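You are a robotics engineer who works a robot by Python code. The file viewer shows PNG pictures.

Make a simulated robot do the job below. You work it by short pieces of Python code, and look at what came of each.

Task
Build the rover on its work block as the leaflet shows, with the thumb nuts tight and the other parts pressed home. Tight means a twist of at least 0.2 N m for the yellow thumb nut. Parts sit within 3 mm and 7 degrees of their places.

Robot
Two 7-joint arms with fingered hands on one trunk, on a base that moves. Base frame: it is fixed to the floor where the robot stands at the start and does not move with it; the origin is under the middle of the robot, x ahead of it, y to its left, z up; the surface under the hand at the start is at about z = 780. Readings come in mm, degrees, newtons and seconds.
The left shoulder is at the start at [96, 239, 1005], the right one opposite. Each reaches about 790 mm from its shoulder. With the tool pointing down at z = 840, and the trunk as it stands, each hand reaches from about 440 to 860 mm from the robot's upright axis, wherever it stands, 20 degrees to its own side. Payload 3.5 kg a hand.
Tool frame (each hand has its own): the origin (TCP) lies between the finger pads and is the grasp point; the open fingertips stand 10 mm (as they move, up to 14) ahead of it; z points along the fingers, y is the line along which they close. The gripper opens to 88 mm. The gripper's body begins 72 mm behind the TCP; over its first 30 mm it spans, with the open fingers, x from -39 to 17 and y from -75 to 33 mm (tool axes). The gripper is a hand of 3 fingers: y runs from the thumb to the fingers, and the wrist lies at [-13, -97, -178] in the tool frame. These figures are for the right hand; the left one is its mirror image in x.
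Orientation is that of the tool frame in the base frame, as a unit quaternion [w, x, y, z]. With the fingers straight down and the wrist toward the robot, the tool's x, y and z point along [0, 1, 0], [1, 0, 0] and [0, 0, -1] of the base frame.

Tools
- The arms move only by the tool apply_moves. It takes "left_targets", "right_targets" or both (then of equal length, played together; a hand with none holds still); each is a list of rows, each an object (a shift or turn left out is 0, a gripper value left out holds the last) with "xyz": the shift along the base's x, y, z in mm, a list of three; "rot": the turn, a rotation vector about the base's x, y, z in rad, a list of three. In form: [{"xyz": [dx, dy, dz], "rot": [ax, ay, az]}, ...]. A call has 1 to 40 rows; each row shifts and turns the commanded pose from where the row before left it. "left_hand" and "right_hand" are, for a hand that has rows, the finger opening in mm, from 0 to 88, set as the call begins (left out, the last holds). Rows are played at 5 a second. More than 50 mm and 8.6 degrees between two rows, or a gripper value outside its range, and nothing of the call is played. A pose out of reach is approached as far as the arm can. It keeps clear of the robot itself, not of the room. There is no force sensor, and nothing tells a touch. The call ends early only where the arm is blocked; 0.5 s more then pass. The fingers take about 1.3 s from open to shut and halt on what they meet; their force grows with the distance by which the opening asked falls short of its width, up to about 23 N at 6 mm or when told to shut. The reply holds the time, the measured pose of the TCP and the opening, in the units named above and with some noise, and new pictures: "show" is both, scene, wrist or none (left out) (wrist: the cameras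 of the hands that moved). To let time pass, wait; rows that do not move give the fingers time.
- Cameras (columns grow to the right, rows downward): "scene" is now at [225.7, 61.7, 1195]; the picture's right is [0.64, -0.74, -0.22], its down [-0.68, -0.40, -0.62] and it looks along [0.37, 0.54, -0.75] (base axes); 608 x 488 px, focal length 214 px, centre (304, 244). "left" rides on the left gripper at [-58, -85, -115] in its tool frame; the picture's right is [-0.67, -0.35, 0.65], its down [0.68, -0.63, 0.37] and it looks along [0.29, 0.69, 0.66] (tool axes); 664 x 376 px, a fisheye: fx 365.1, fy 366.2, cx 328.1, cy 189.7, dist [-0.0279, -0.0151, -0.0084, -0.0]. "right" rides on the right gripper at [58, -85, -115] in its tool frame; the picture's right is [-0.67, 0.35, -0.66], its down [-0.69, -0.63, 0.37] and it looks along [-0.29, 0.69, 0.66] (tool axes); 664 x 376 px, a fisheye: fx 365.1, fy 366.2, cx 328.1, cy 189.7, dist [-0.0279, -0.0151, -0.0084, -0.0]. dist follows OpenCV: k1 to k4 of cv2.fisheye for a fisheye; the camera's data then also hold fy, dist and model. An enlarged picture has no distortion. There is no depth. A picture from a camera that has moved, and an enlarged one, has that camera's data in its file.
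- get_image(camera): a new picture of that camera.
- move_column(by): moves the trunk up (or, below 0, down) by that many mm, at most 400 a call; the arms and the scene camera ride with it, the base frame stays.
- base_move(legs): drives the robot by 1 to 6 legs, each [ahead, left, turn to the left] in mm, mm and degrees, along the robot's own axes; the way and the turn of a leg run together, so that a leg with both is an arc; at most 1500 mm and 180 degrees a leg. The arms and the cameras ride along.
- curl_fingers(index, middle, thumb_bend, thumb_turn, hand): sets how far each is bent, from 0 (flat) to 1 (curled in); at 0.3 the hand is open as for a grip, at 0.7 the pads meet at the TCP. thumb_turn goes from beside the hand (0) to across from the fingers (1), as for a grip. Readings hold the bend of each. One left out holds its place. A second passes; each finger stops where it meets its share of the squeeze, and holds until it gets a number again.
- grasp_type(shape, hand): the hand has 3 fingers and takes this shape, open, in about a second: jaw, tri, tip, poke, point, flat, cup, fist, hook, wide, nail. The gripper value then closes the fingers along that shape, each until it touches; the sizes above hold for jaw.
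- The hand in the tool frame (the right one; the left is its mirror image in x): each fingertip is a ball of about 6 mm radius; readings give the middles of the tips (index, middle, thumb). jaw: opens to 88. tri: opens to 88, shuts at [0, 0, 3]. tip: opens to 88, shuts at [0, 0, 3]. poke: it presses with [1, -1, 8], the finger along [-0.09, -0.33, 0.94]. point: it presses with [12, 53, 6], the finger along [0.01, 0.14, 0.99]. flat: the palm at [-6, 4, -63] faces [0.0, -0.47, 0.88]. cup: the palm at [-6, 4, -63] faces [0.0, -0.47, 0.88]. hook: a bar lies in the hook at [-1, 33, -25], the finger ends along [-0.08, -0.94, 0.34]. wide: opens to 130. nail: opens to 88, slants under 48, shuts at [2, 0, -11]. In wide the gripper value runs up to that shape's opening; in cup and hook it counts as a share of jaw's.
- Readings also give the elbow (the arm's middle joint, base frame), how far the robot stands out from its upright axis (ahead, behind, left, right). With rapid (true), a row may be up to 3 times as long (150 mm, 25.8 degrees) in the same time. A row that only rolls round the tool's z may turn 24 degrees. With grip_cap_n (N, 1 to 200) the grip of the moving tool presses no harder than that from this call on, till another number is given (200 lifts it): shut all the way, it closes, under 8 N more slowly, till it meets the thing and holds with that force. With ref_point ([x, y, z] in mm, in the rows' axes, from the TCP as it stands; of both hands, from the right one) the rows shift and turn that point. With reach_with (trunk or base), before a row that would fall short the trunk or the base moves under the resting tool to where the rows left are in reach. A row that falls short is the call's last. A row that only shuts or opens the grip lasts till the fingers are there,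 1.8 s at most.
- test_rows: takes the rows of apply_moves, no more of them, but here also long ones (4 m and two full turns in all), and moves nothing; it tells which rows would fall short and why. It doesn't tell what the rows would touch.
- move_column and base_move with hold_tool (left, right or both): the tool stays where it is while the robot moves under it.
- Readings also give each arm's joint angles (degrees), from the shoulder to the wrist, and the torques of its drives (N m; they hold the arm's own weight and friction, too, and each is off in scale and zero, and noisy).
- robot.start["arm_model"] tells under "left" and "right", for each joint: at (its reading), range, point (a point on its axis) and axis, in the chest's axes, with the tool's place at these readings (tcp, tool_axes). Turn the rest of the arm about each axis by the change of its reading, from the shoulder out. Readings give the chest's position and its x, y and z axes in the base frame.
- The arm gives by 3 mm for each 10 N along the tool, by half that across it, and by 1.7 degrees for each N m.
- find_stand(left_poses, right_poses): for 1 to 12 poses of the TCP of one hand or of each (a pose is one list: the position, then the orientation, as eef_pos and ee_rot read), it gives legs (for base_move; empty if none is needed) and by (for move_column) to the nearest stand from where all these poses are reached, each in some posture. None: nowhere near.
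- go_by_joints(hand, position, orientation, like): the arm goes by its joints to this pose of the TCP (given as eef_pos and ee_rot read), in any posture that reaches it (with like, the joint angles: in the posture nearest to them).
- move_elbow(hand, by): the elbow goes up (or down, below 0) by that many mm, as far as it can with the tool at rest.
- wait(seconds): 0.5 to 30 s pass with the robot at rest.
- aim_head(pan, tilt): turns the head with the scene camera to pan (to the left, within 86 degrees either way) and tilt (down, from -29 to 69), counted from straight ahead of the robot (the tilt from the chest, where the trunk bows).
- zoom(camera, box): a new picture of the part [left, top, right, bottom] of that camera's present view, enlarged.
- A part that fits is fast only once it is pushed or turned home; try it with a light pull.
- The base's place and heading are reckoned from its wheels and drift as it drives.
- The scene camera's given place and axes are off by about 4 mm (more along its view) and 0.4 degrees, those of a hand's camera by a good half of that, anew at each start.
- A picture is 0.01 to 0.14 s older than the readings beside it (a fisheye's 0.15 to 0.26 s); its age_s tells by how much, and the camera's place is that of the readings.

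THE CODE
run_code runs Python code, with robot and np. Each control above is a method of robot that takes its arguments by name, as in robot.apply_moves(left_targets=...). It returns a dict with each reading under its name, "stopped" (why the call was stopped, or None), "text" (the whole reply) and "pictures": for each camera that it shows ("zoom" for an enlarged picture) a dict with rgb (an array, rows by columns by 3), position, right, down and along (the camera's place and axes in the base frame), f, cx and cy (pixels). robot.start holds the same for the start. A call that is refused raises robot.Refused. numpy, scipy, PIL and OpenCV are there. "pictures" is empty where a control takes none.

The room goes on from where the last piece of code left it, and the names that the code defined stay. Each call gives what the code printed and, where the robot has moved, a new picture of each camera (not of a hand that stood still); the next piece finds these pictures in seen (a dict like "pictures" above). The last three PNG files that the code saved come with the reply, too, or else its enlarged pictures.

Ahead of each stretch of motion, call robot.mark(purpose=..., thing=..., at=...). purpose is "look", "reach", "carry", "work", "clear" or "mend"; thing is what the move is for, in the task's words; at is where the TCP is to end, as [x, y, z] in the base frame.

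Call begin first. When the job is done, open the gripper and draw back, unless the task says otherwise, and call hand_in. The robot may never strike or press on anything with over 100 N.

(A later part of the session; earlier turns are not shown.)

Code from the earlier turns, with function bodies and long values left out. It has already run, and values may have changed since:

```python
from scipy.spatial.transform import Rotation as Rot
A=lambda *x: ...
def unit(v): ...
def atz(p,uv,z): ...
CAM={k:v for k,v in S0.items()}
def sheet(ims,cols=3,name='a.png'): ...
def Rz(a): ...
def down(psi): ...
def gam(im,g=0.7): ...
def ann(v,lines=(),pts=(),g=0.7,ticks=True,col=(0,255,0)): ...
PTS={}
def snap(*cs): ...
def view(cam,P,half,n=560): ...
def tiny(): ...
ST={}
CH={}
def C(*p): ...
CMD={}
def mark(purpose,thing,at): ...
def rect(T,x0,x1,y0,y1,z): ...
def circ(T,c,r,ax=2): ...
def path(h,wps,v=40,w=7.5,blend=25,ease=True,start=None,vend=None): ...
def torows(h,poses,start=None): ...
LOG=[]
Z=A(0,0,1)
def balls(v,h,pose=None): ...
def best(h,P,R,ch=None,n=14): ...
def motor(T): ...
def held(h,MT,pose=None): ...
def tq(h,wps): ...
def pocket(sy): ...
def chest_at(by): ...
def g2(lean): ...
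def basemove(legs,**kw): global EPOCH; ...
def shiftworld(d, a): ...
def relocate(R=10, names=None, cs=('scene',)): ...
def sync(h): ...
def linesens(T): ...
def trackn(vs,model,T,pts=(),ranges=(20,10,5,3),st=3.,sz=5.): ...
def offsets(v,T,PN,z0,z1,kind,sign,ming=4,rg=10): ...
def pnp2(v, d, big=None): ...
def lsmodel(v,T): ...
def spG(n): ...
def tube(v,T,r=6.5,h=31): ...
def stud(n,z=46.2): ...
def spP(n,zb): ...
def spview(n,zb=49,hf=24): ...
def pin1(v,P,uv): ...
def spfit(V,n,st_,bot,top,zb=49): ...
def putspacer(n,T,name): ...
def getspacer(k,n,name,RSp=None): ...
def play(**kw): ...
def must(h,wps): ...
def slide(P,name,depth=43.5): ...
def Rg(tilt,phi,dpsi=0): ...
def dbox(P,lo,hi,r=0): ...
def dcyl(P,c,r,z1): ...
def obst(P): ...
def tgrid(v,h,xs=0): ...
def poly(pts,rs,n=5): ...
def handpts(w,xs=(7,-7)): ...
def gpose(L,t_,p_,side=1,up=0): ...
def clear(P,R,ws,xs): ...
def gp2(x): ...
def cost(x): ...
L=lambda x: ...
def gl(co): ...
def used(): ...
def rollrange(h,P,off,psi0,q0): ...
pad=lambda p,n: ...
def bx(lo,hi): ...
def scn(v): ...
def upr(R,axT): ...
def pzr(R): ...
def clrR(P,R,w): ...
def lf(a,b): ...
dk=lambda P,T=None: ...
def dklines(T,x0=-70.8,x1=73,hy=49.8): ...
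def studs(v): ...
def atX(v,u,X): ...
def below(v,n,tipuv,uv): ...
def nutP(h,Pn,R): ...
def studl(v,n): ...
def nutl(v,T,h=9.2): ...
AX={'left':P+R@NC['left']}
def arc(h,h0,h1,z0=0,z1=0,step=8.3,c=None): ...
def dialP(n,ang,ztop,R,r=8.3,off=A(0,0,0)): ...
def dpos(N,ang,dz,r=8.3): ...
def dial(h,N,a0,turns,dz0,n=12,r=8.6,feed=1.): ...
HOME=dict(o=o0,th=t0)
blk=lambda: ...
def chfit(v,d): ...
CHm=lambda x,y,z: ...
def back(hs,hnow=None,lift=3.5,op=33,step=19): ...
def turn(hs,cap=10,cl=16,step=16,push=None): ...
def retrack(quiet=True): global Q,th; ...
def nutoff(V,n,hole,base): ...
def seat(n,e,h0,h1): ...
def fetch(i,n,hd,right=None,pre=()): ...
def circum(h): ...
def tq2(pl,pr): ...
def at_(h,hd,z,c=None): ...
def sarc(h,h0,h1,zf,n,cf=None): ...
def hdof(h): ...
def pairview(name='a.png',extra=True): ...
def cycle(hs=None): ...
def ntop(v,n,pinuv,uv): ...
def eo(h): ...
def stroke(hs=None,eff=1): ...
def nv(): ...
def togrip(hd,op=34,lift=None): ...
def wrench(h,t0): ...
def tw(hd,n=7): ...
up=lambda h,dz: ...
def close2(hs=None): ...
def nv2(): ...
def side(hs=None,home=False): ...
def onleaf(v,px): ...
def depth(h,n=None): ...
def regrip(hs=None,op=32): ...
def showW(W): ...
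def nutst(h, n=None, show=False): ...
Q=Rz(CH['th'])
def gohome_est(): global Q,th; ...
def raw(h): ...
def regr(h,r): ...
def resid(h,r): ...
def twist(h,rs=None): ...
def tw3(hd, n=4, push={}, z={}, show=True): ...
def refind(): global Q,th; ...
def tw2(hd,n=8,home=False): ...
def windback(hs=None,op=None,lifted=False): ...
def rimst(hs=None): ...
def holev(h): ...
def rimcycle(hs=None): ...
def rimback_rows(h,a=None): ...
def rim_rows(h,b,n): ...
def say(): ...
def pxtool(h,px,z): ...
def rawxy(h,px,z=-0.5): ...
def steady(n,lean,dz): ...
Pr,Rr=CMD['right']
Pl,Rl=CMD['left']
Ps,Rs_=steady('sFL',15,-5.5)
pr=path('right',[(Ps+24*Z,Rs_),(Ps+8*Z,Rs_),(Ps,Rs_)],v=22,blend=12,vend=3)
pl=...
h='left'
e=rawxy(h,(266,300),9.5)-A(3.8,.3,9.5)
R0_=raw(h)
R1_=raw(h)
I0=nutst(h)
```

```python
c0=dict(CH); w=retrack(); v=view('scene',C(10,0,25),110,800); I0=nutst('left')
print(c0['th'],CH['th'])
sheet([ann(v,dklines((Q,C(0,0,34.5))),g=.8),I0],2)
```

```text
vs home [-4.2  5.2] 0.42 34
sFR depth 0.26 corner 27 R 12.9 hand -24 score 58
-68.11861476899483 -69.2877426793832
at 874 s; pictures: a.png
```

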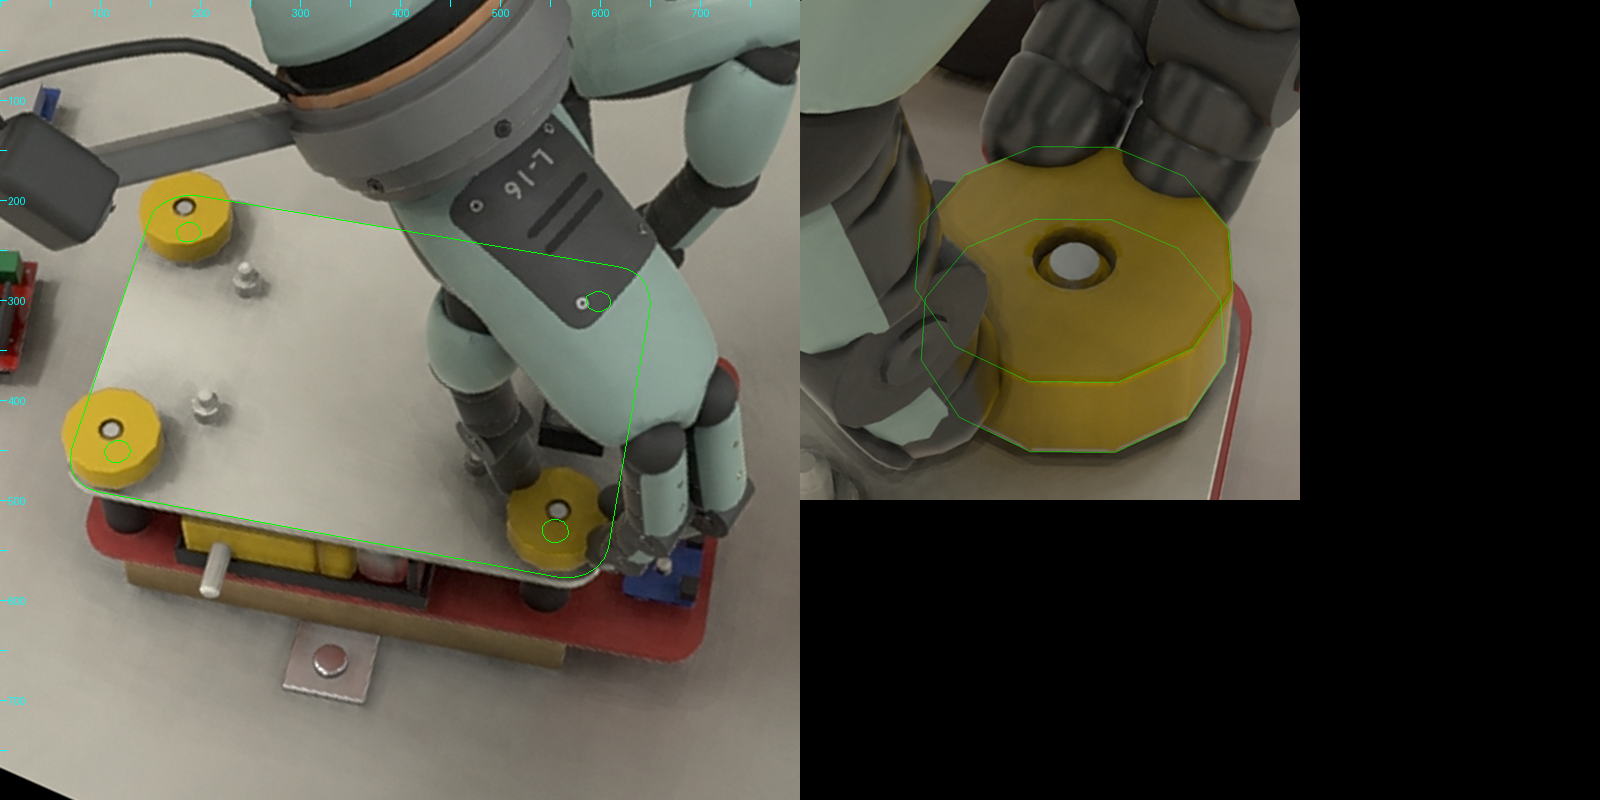

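```python
sync('left'); sync('right'); Pr,Rr=CMD['right']
play(left=[at_('left',-20,44.7),at_('left',-14,48),at_('left',-10,55),at_('left',-8,62)],right=[(Pr,Rr),(Pr+3*Z,Rr),(Pr+10*Z,Rr),(Pr+18*Z,Rr)],lh=27,quiet=True)
mark('reach','thumb nuts',stud('sFL',45))
PAIR={'left':'sFL','right':'sFR'}; AX['left']=stud('sFL',0); Ps,Rs_=steady('sFR',-15,-7); Rm=down(HOME['th']+180); Ps=Ps+Rs_@A(2,5,0)
pr=path('right',[(C(122,40,82),Rr),(C(122,-42,82),Rs_),(Ps+22*Z,Rs_),(Ps+9*Z,Rs_),(Ps,Rs_)],v=26,blend=25,vend=3)
pl=path('left',[(C(-10,-37,70),CMD['left'][1]),(C(-10,37,70),at_('left',8,60)[1]),at_('left',8,64),at_('left',8,55)],v=26,blend=25,vend=4)
t=tq2(pl,pr); print(len(pl),len(pr),t); assert t.startswith('every')
play(left=pl+[pl[-1]],right=pr,lh=32,quiet=True); say(); snap(); retrack()
sheet([raw('left'),raw('right'),gam(view('scene',C(58,0,90),140,520)['rgb'],.8)],3)
```

```text
sync left [ 0.28 -0.13  0.58] read [ 0.93 -0.07  0.2 ]
sync right [ 0.12 -0.05  0.35] read [0.71 0.06 4.2 ]
12 14 every row is in reach
left F [-0.3  0.3  0.4] Mz 0.00 [[-4.4, 21.7, 3.3], [9.8, 21.2, 3.3], [0.4, -22.1, 1.5]]
right F [ 6.  -3.7 20. ] Mz -0.04 [[5.2, 1.0, 2.2], [-6.7, 2.1, 2.4], [-0.7, 0.9, 1.4]]
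  vs home [-4.1  5.1] 0.41 40
at 878 s; pictures: scene, right, left, a.png
```

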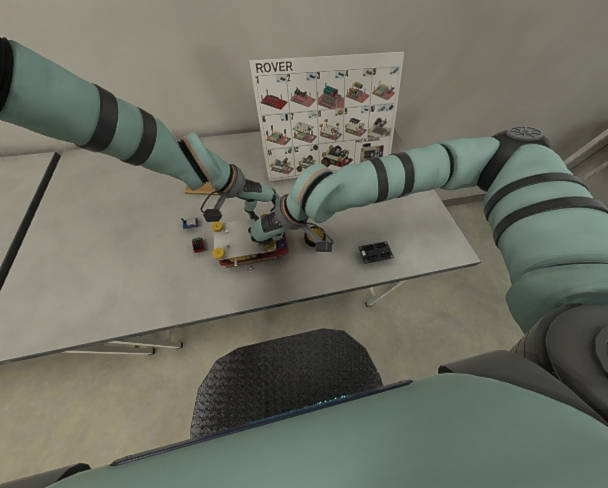

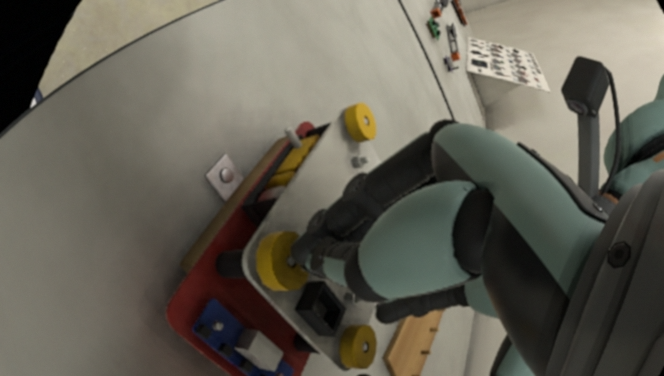

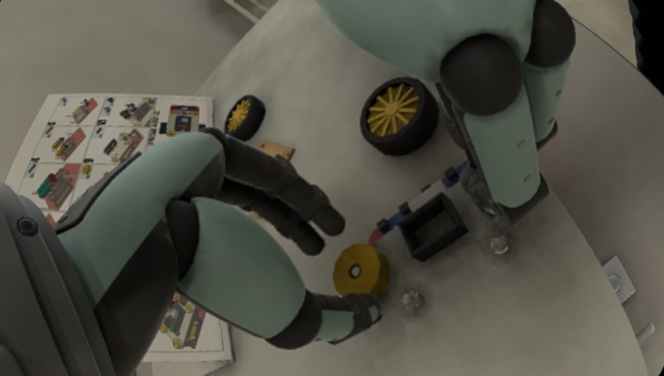

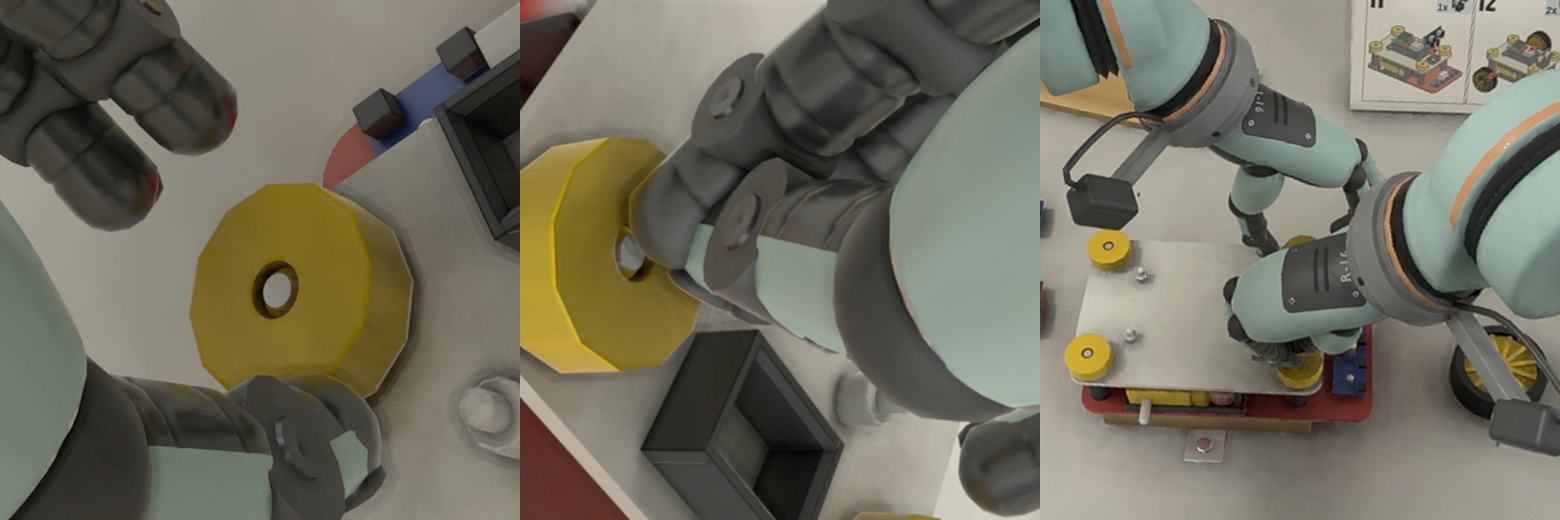

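```python
h='left'; e=rawxy(h,(275,290),11.5)-A(4.6,.3,11.5); print(e); AX[h]=AX[h]+CMD[h][1]@A(e[0],e[1],0); zs=43.3
play(left=[at_(h,8,z_) for z_ in (51,46,zs,zs)],right=[(CMD['right'][0]+1.5*Z,CMD['right'][1])],quiet=True); snap(); R0_=raw(h); nutst(h)
mark('work','thumb nuts',CMD['left'][0]); close2(['left']); R1_=raw(h)
play(left=sarc(h,8,-16,lambda t:zs,5)+[at_(h,-16,zs)],quiet=True); say(); snap(); retrack(); nutst(h)
sheet([R0_,R1_,raw(h)],3)
```

```text
[-0.76 -0.16  0.  ]
sFL depth 0.30 corner 13 R 12.7 hand 8 score 111
left [[-4.6, 15.5, 1.9], [9.0, 13.7, 2.3], [0.5, -14.9, 2.3]] [0.18, 0.12, 0.06]
left F [-4.  -0.6  0.4] Mz 0.12 [[-3.2, 17.3, 3.2], [9.7, 12.9, 1.8], [-4.3, -14.3, 1.4]]
right F [ 3.4 -4.3 15.4] Mz -0.12 [[5.2, 1.0, 2.2], [-6.7, 2.1, 2.4], [-0.9, 2.0, 0.8]]
  vs home [-2.6  5.9] -0.49 43
sFL depth 0.28 corner 12 R 12.8 hand -16 score 43
at 882 s; pictures: scene, left, a.png
```

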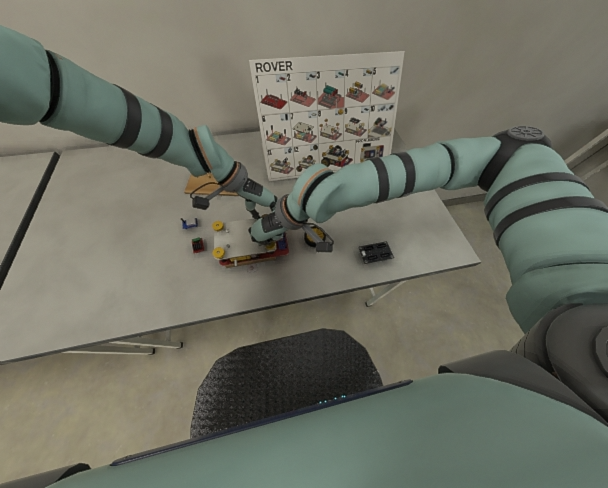

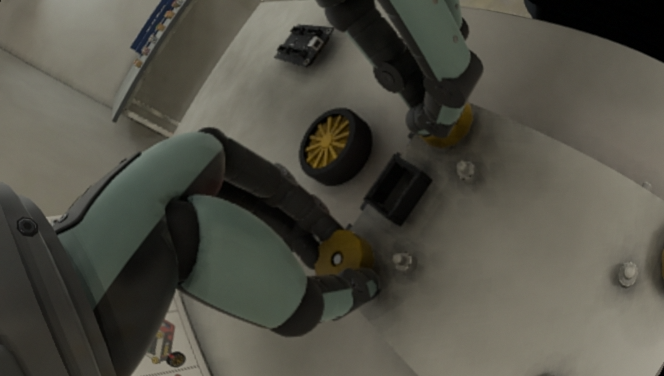

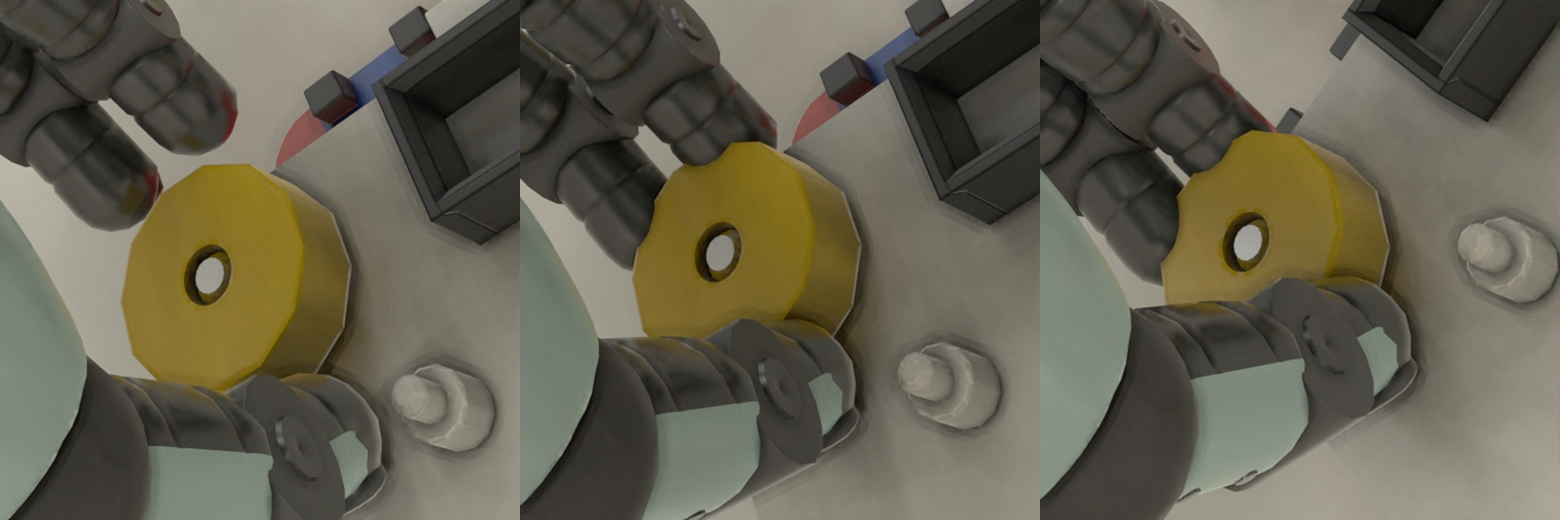

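```python
play(left=sarc(h,-16,-29,lambda t:zs,4)+[at_(h,-29,zs)],quiet=True); say(); snap(); retrack(); I0=nutst(h)
sheet([I0,raw(h)],3)
```

```text
left F [-4.4 -0.9  0.5] Mz 0.26 [[-3.2, 17.3, 3.2], [9.7, 11.9, 1.9], [-3.8, -14.0, 2.0]]
right F [ 2.7 -3.9 15.6] Mz -0.13 [[5.2, 1.0, 2.2], [-6.7, 2.1, 2.4], [-0.9, 2.0, 0.8]]
  vs home [-2.4  5.7] -0.62 47
sFL depth 0.30 corner 2 R 13.1 hand -29 score 45
at 883 s; pictures: scene, left, a.png
```

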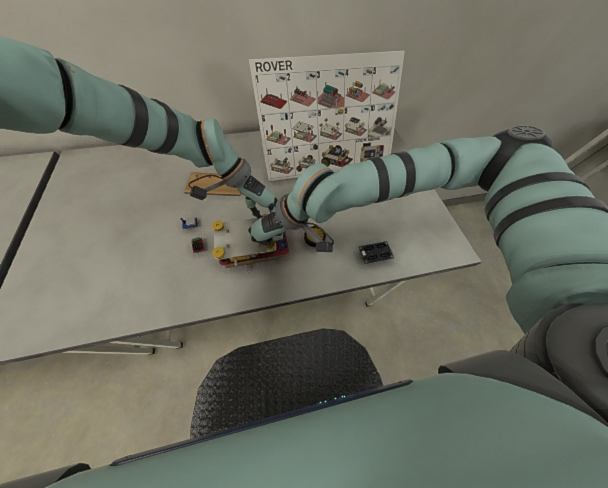

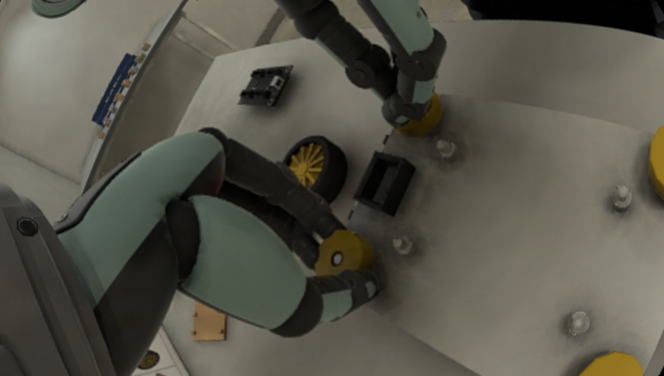

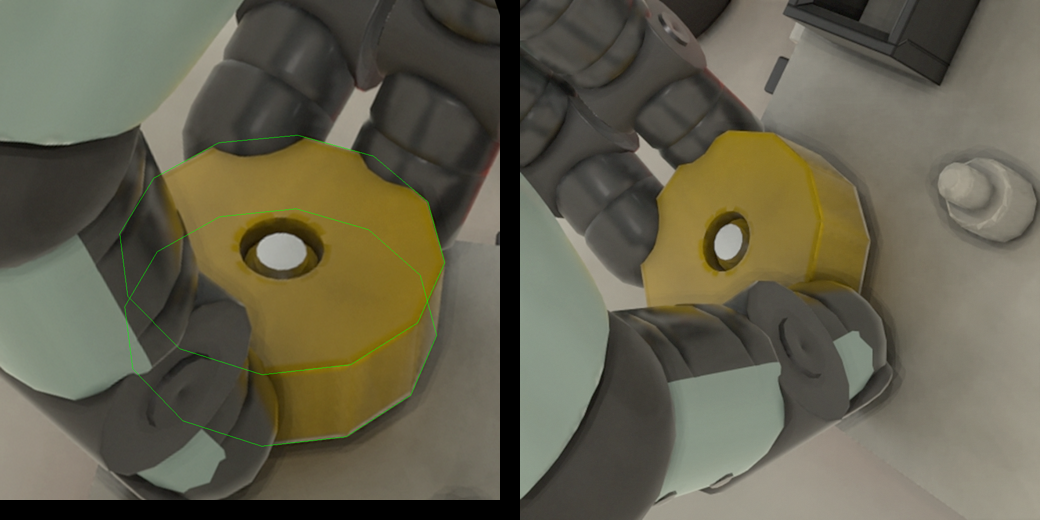

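```python
play(left=sarc(h,-29,-38,lambda t:zs,4)+[at_(h,-38,zs)],quiet=True); say(); snap(); retrack(); I0=nutst(h)
sheet([I0,raw(h)],3)
```

```text
left F [-3.4 -2.3 -0.6] Mz 0.35 [[-3.2, 17.3, 3.2], [9.9, 13.2, 2.1], [-0.2, -13.9, 1.8]]
right F [ 3.3 -5.1 14.9] Mz -0.20 [[5.2, 1.0, 2.2], [-6.7, 2.1, 2.4], [-0.9, 2.0, 0.8]]
  vs home [-2.5  5.6] -0.68 45
sFL depth 0.26 corner 23 R 12.7 hand -38 score 52
at 884 s; pictures: scene, left, a.png
```

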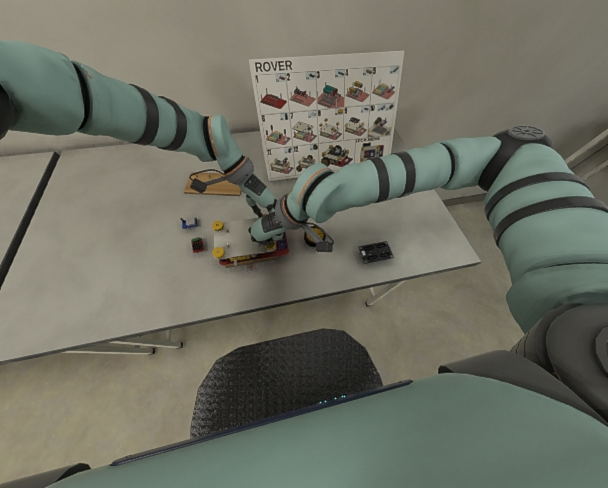

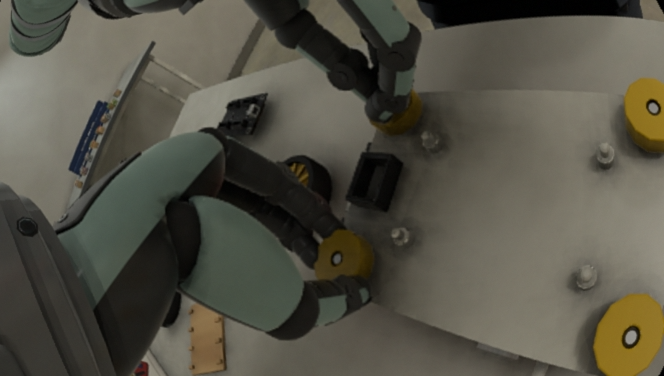

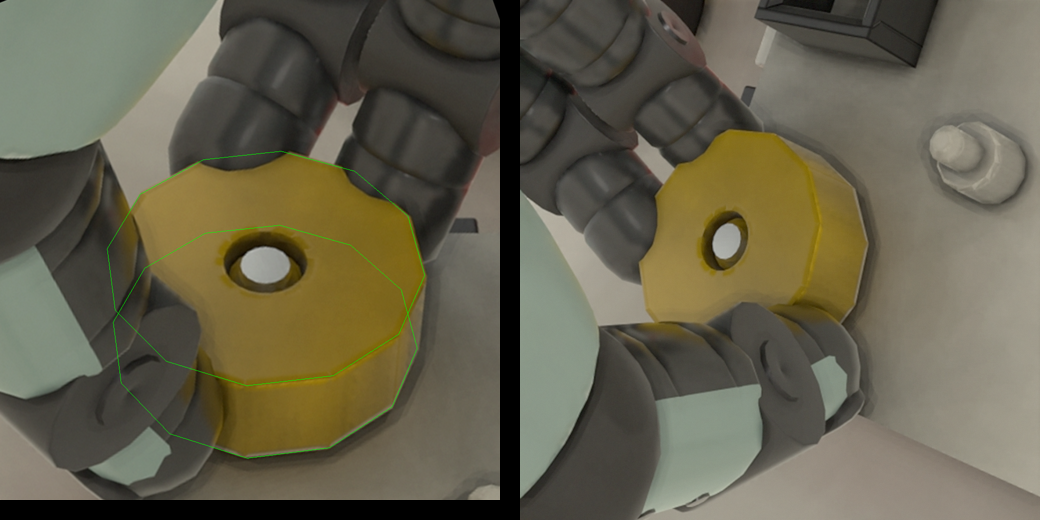

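```python
snap(); B=A([PTS['brd_'+k] for k in 'abcd']); print(B.round(1)); Bc=B.mean(0)
ims=[]
for cam in ('scene','left'):
    v=view(cam,Bc,60,700); ims.append(ann(v,pts=B,g=.55)); print(cam,v['position'].round(0))
ims.append(gam(view('scene',lf(.7,.5),30,700)['rgb'],.9)); ims.append(gam(view('scene',lf(.9,.5),34,700)['rgb'],.9))
sheet(ims,2)
```

```text
[[358.3 267.7 796.2]
 [319.5 253.2 796.2]
 [332.5 336.3 796.2]
 [293.8 321.7 796.2]]
scene [  50.  470. 1302.]
left [312. 689. 969.]
at 884 s; pictures: a.png
```

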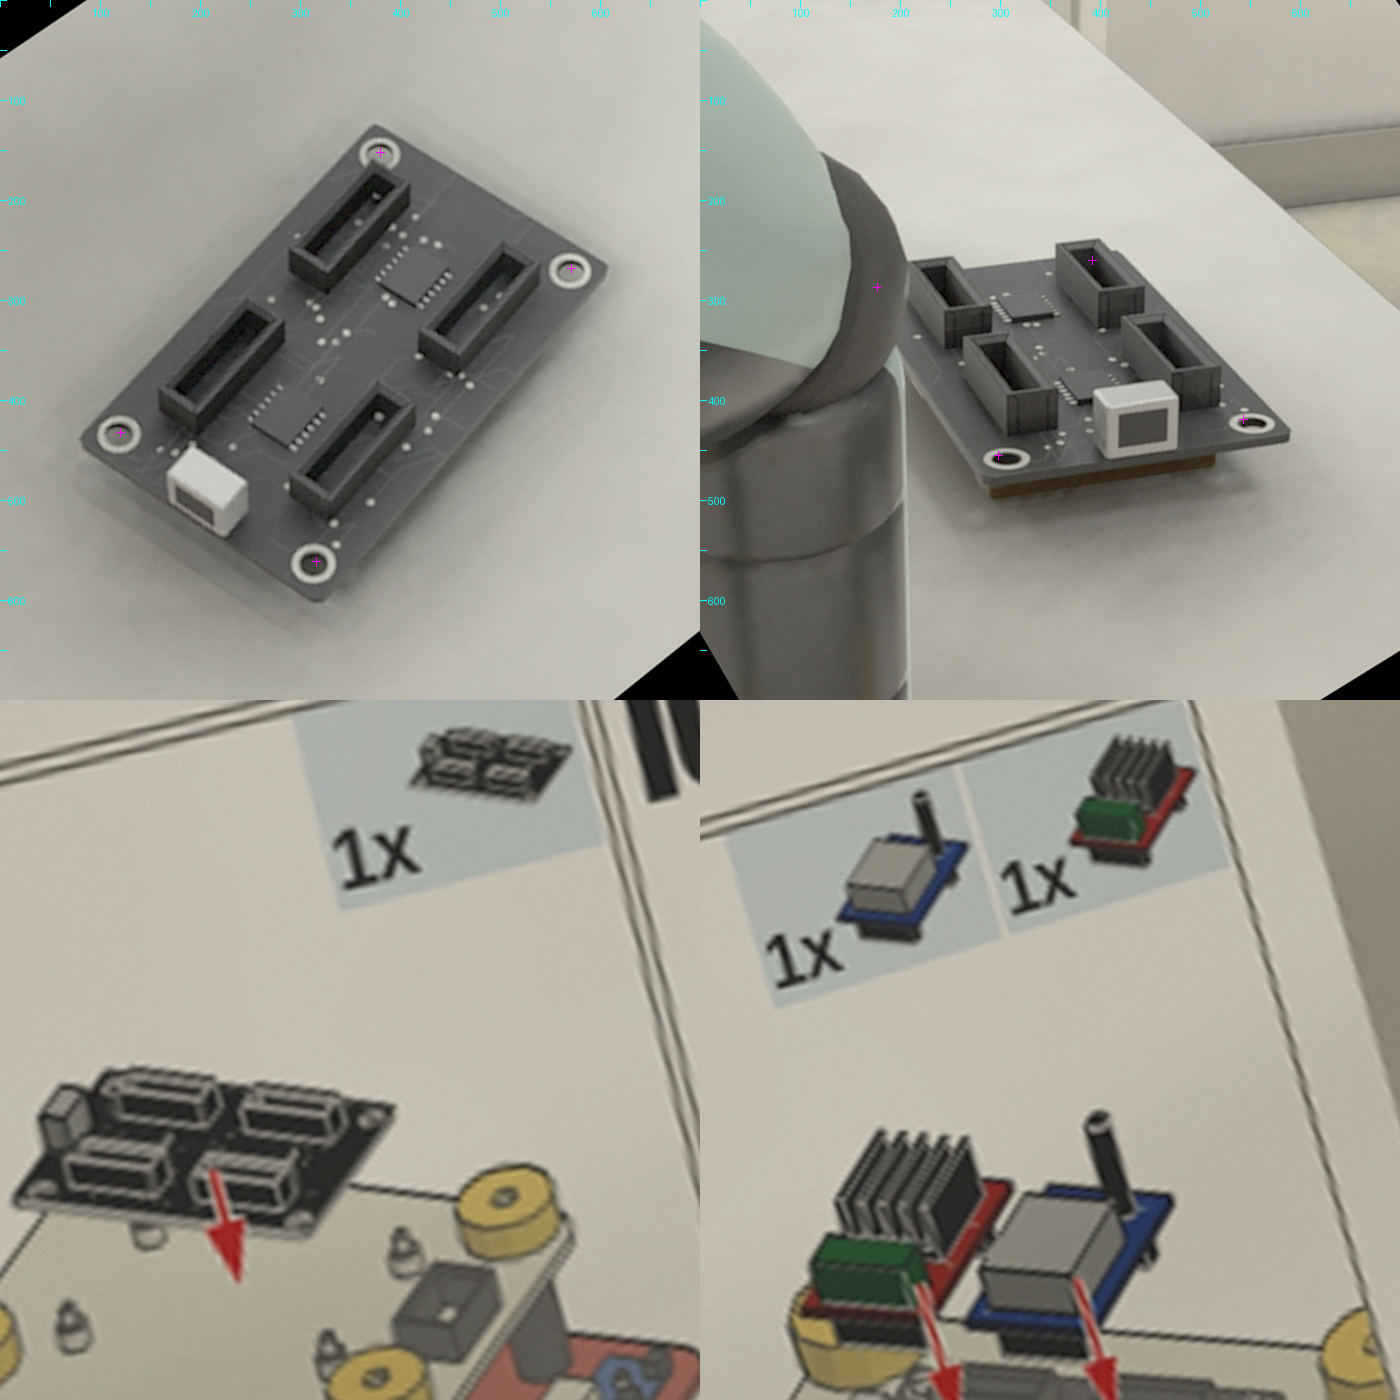

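```python
vs=view('scene',Bc,60,700); vl=view('left',Bc,60,700)
rg=A([atz(vs,p,796.2) for p in ((379,154),(570,271),(119,434),(313,564))]); o=rg.mean(0); ex=unit(rg[0]+rg[1]-rg[2]-rg[3]); ey=np.cross(Z,ex); RB=np.c_[ex,ey,Z]; print(o,np.degrees(np.arctan2(ex[1],ex[0])),((rg-o)@RB).round(1))
print('corners',(A([atz(vs,p,796.2) for p in ((376,123),(608,267),(80,438),(320,597))])-o)@RB)
for z_ in (802,803,804):
    print(z_,((A([atz(vs,p,z_) for p in ((378,163),(410,181),(322,272),(289,254),(506,242),(539,261),(452,356),(418,336),(250,300),(284,319),(193,418),(159,398),(380,382),(415,403),(325,500),(290,479))])-o)@RB)[:,:2].round(1).tolist())
tiny()
```

```text
[326.04 295.23 796.2 ] -69.56232861956839 [[ 36.7  20.8   0. ]
 [ 36.6 -20.8   0. ]
 [-36.6  20.7   0. ]
 [-36.7 -20.7   0. ]]
corners [[ 41.82  25.33   0.  ]
 [ 41.31 -25.58   0.  ]
 [-41.14  25.45   0.  ]
 [-40.96 -25.39   0.  ]]
802 [[31.6, 17.3], [31.9, 10.5], [7.3, 11.0], [6.8, 17.9], [31.5, -10.5], [31.7, -17.4], [6.9, -16.9], [6.7, -9.9], [-4.7, 17.3], [-4.3, 10.3], [-29.2, 10.3], [-29.6, 17.3], [-4.6, -10.3], [-4.4, -17.5], [-28.5, -17.0], [-28.8, -9.9]]
803 [[31.0, 16.8], [31.3, 10.0], [6.8, 10.6], [6.3, 17.4], [30.9, -10.9], [31.1, -17.7], [6.4, -17.3], [6.2, -10.3], [-5.3, 16.9], [-4.8, 9.9], [-29.7, 9.9], [-30.0, 16.9], [-5.1, -10.7], [-4.9, -17.9], [-29.0, -17.3], [-29.3, -10.3]]
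804 [[30.4, 16.4], [30.7, 9.6], [6.2, 10.2], [5.8, 17.0], [30.3, -11.3], [30.5, -18.1], [5.9, -17.7], [5.6, -10.7], [-5.8, 16.5], [-5.3, 9.5], [-30.1, 9.5], [-30.5, 16.5], [-5.6, -11.1], [-5.4, -18.3], [-29.4, -17.7], [-29.7, -10.6]]
at 884 s; pictures: a.png
```

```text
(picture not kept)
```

```python
print({k:PTS[k].round(1).tolist() for k in PTS if k.startswith(('blu','red','ant','grn','hs'))})
ims=[]
for P_ in (A(272,788,792),A(337,811,792)):
    for cam in ('scene','right','left'):
        try: ims.append(ann(view(cam,P_,36,560),g=.6))
        except Exception as e: print(cam,str(e)[:60])
sheet(ims,3)
```

```text
{'ant': [335.0, 827.2, 812.1], 'blu1': [314.7, 824.3, 792.1], 'blu2': [331.1, 788.3, 792.4], 'blu3': [356.3, 799.9, 792.4], 'blu4': [339.5, 835.9, 792.8]}
left 674.8249756622008 is not a number from 0 to 664
left 383.99146984750143 is not a number from 0 to 376
at 884 s; pictures: a.png
```

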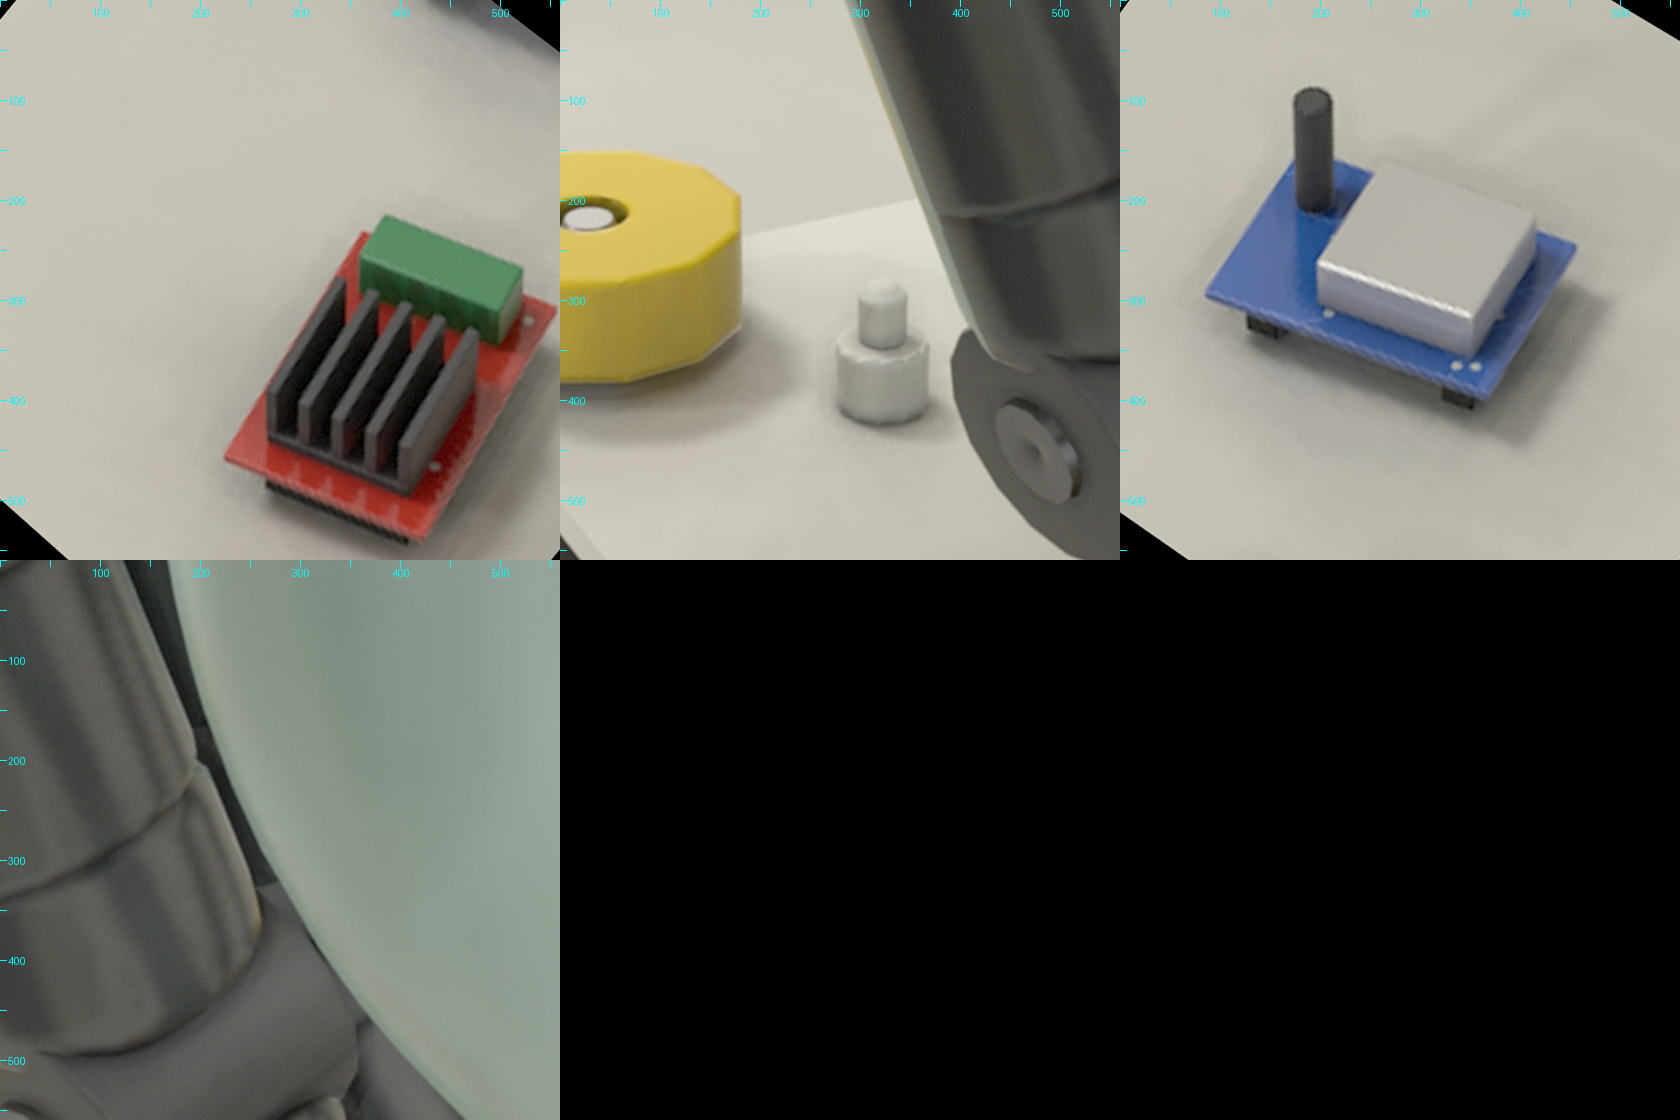

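```python
vr=view('scene',A(272,788,792),36,560); vb=view('scene',A(337,811,792),36,560)
def rectfit(v,px,z):
    P=A([atz(v,p,z) for p in px]); o=P.mean(0); ex=unit(P[1]+P[2]-P[0]-P[3]); ey=unit(P[2]+P[3]-P[0]-P[1]); a=np.arctan2(ex[1]-ey[0],ex[0]+ey[1]); R=Rz(np.degrees(a)); print('rect',o.round(1),round(np.degrees(a)-HOME['th'],1),((P-o)@R)[:,:2].round(1).tolist()); return R,o
# module frames: as they will sit on the rover (x forward, y left), origin on the PCB top
TR=rectfit(vr,[(557,311),(363,231),(224,457),(426,539)],792.4)
TBl=rectfit(vb,[(368,395),(458,245),(177,151),(85,292)],792.4)
def loc(v,T,px,z): return ((atz(v,px,T[1][2]+z)-T[1])@T[0]).round(1)
print('heatsink base',[loc(vr,TR,p,0) for p in ((267,444),(409,495))]); 
for z_ in (9,10,11,12,13,14): print(z_,[loc(vr,TR,p,z_)[:2] for p in ((266,384),(411,437),(343,278),(479,331))])
print('green base',[loc(vr,TR,p,0) for p in ((360,296),(499,346))],[[loc(vr,TR,p,z_)[:2] for p in ((361,254),(498,305),(386,214),(523,265))] for z_ in (7,8)])
print('can base',[loc(vb,TBl,p,0) for p in ((198,302),(351,353))],[[loc(vb,TBl,p,z_)[:2] for p in ((198,259),(352,315),(262,162),(416,212))] for z_ in (7,8)],'ant',loc(vb,TBl,(195,198),0),loc(vb,TBl,(193,101),20))
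for nm,h,P_,hs in (('board','right',A(326,295,800),(90,270)),('deck','right',C(0,0,45),(90,270)),('red','left',TR[1],(90,-90,0)),('redp','left',C(-18,0,55),(90,-90)),('blue','left',TBl[1],(90,0)),('bluep','left',C(18,0,55),(0,-90))):
    print(nm,[(a,best(h,P_,down(HOME['th']+a))) for a in hs])
print(ST['left_joint angles'],ST['right_joint angles']); tiny()
```

```text
rect [274.2 766.2 792.4] 188.1 [[-13.8, -19.6], [14.1, -20.1], [13.9, 19.9], [-14.1, 19.7]]
rect [337.1 812.8 792.4] 94.6 [[-13.9, -20.0], [14.0, -20.1], [13.5, 20.0], [-13.6, 20.0]]
heatsink base [array([ 9.9, 15.7,  0. ]), array([-9.3, 14.7,  0. ])]
9 [array([11.3, 13.3]), array([-8.3, 12.5]), array([10. , -5.9]), array([-8.9, -6. ])]
10 [array([10.9, 13.9]), array([-8.6, 13.1]), array([ 9.7, -5.2]), array([-9.2, -5.3])]
11 [array([10.6, 14.6]), array([-8.9, 13.8]), array([ 9.4, -4.5]), array([-9.4, -4.6])]
12 [array([10.3, 15.2]), array([-9.2, 14.4]), array([ 9.1, -3.8]), array([-9.7, -3.9])]
13 [array([10. , 15.9]), array([-9.5, 15.1]), array([ 8.7, -3.1]), array([-10. ,  -3.3])]
14 [array([ 9.6, 16.5]), array([-9.8, 15.7]), array([ 8.4, -2.4]), array([-10.3,  -2.6])]
green base [array([  9.8, -10.4,   0. ]), array([ -9.5, -11.2,   0. ])] [[array([ 10.3, -11.7]), array([ -8.7, -12.2]), array([ 10.3, -18.9]), array([ -8.8, -19.3])], [array([ 10., -11.]), array([ -9. , -11.5]), array([ 10. , -18.2]), array([ -9.1, -18.6])]]
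can base [array([-9. ,  6.2,  0. ]), array([ -8.5, -15.1,   0. ])] [[array([-7.9,  6.6]), array([ -8.2, -15. ]), array([10.7,  6.3]), array([ 11.2, -15.2])], [array([-8.7,  6.2]), array([ -9. , -15.4]), array([9.8, 5.9]), array([ 10.3, -15.6])]] ant [ 7.  14.3  0. ] [ 5.7 13.7 20. ]
board [(90, []), (270, [(3, [113, -20, 142, 105, -86, -95, 155], 1123), (38, [75, 68, -86, 106, -104, 107, 14], 1102)])]
deck [(90, [(33, [70, 18, -65, 108, 73, -131, 135], 982), (3, [31, -20, -31, 106, 105, 127, 164], 861)]), (270, [(9, [119, 1, -137, 52, -149, -100, -114], 1178), (32, [103, 10, -99, 52, -78, 111, 18], 1124)])]
red [(90, [(22, [17, 1, -4, 121, 32, -111, 44], 820), (10, [18, 10, -9, 121, 145, 111, 162], 824)]), (-90, [(12, [67, 38, -58, 71, 151, -144, -76], 1008), (47, [82, 43, -87, 71, -105, 117, 4], 1076)]), (0, [(4, [111, -13, 142, 97, -34, -112, -121], 1124), (47, [46, 56, -43, 97, -107, 76, 103], 991)])]
redp [(90, [(17, [37, 16, -33, 126, 61, -146, 105], 866), (7, [36, 13, -31, 126, 122, 146, 165], 859)]), (-90, [(4, [81, 32, -67, 78, 159, -133, -66], 1060), (19, [76, 30, -58, 78, -134, 145, 9], 1033)])]
blue [(90, [(38, [31, 25, -15, 105, 45, -100, 59], 868), (3, [35, -20, 26, 106, 134, 99, 130], 861)]), (0, [(50, [48, 38, -22, 73, 113, -103, -36], 946), (56, [54, 48, -42, 74, -107, 86, 87], 993)])]
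bluep [(0, [(36, [55, 38, -41, 107, 104, -90, 0], 965), (33, [103, 53, -106, 108, -71, 29, 139], 1187)]), (-90, [(3, [76, 22, -55, 73, 161, -150, -50], 1022), (45, [91, 29, -82, 73, -99, 118, 22], 1100)])]
[117.1, 25.7, -130.0, 75.8, -14.4, 59.5, 52.3] [79.9, 50.8, -78.2, 124.1, 74.1, -53.2, 17.0]
at 884 s; pictures: a.png
```

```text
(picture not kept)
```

```python
sync('left'); sync('right')
print([r['right_joint angles'] for r in LOG[-40:] if 'right_joint angles' in r and abs((pzr(Rot.from_quat(np.roll(r['right_ee_rot'],-1)).as_matrix())-HOME['th'])%360-262)<8][-2:])
TBd=(RB,o.copy()); Rg=down(np.degrees(np.arctan2(RB[1,0],RB[0,0]))+270)
Pg=TBd[1]+A(0,0,-1.0)-Rg@A(-1.0,0,2.5)   # tips' middle on the board's mid-plane
Pr,Rr=CMD['right']; Pl,Rl=CMD['left']
wr=[(Pr+30*Z,Rr),(Pg+A(-10,60,95),Rg),(Pg+40*Z,Rg)]
pr=path('right',wr,v=45,w=8,blend=35)
print(len(pr),tq('right',pr+[(Pg,Rg)]))
r=robot.test_rows(right_targets=torows('right',pr+[(Pg,Rg)])); print(r['text'][:600])
Rred=down(np.degrees(np.arctan2(TR[0][1,0],TR[0][0,0]))-90); print(pzr(Rred)-HOME['th'])
for a in (90,-90):
    Rq=down(np.degrees(np.arctan2(TR[0][1,0],TR[0][0,0]))+a); print(a,tq('left',[(Pl+30*Z,Rl),(TR[1]+A(0,0,90),down(HOME['th']+(40 if a<0 else -70))),(TR[1]+40*Z,Rq),(TR[1],Rq)]))
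tiny()
```

```text
sync left [ 0.21  0.15 -0.32] read [ 0.98 -0.4  -0.3 ]
sync right [ 0.15 -0.12 -0.2 ] read [-3.56  1.52  5.2 ]
[[87.3, 30.5, -77.7, 84.1, 152.6, -104.4, -65.1], [87.5, 30.2, -78.8, 83.4, 152.6, -103.2, -66.3]]
18 every row is in reach
every row is in reach
right fingertips at the last pose, as now bent (base frame): [[327.0, 290.0, 796.0], [321.0, 301.0, 796.0], [323.0, 295.0, 797.0]]
98.08148654313278
90 every row is in reach
-90 every row is in reach
at 884 s; pictures: scene, a.png
```

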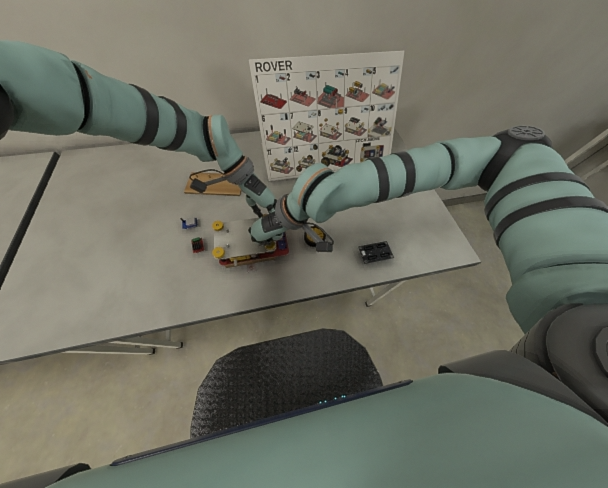

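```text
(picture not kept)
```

```python
Rbl=down(np.degrees(np.arctan2(TBl[0][1,0],TBl[0][0,0]))-90); Pbl=TBl[1]+A(0,0,-0.8)-Rbl@A(1.0,0,2.5)
Rdk=down(CH['th']+270); print(tq('right',pr+[(Pg,Rg),(Pg+90*Z,Rg),(C(0,0,85),Rdk),(C(0,0,40),Rdk)]))
Rm90=down(CH['th']-90); R90=down(CH['th']+90); Rrd=down(np.degrees(np.arctan2(TR[0][1,0],TR[0][0,0]))+90)
print(tq('left',[(Pl+30*Z,Rl),(Pbl+80*Z,Rbl),(Pbl,Rbl),(Pbl+100*Z,Rbl),(C(19,0,90),Rm90),(C(19,0,50),Rm90),(C(19,0,95),Rm90),(TR[1]+110*Z,Rrd),(TR[1],Rrd),(TR[1]+100*Z,Rrd),(C(-80,10,100),down(CH['th'])),(C(-17,0,90),R90),(C(-17,0,50),R90)]))
mark('clear','thumb nuts',Pl+20*Z)
play(left=[at_('left',-34,43.3),at_('left',-29,46),at_('left',-25,54),at_('left',-22,64)],right=[(Pr,Rr),(Pr+3*Z,Rr),(Pr+11*Z,Rr),(Pr+24*Z,Rr)],lh=27,quiet=True)
mark('reach','main board',Pg+30*Z)
pr=path('right',[(Pr+45*Z,Rr),(Pg+A(-10,60,100),Rg),(Pg+60*Z,Rg),(Pg+30*Z,Rg)],v=45,w=8,blend=35)
pl=path('left',[(C(0,45,80),CMD['left'][1]),(C(-90,80,80),Rbl),(Pbl+70*Z,Rbl),(Pbl+36*Z,Rbl)],v=40,blend=35)
t=tq2(pl,pr); print(t); assert t.startswith('every')
n=max(len(pl),len(pr))+2; play(left=pad(pl,n),right=pad(pr,n),lh=54,rh=64,quiet=True); snap(); retrack()
print(ST['right_joint angles'],ST['left_joint angles'])
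Vb1=[view('right',TBd[1],60,560),view('scene',TBd[1],60,560),view('left',TBl[1],40,560),view('scene',TBl[1],40,560)]
BRD=lambda T:rect(T,-41.3,41.3,-25.4,25.4,0)+[l for x in (-36.7,36.7) for y in (-20.8,20.8) for l in circ(T,(x,y,0),2.2)]
MOD=lambda T:rect(T,-13.9,13.9,-20,20,0)
sheet([ann(v,(BRD(TBd) if i<2 else MOD(TBl))+[(l,(255,0,255)) for l in balls(v,'right' if i<2 else 'left')],g=.6) for i,v in enumerate(Vb1)],2)
```

```text
right hand would fall short: row 21, 22 (row 21: the arm would meet the other arm; short by 79.0 mm and 0.0 degrees; the last pose is in reach with th
every row is in reach
every row is in reach
  vs home [-2.5  5.7] -0.56 53
[71.9, 70.7, -78.7, 109.1, 148.1, -114.6, -91.1] [105.5, 57.4, -128.0, 82.4, -19.1, 43.6, 71.6]
at 891 s; pictures: scene, right, left, a.png
```

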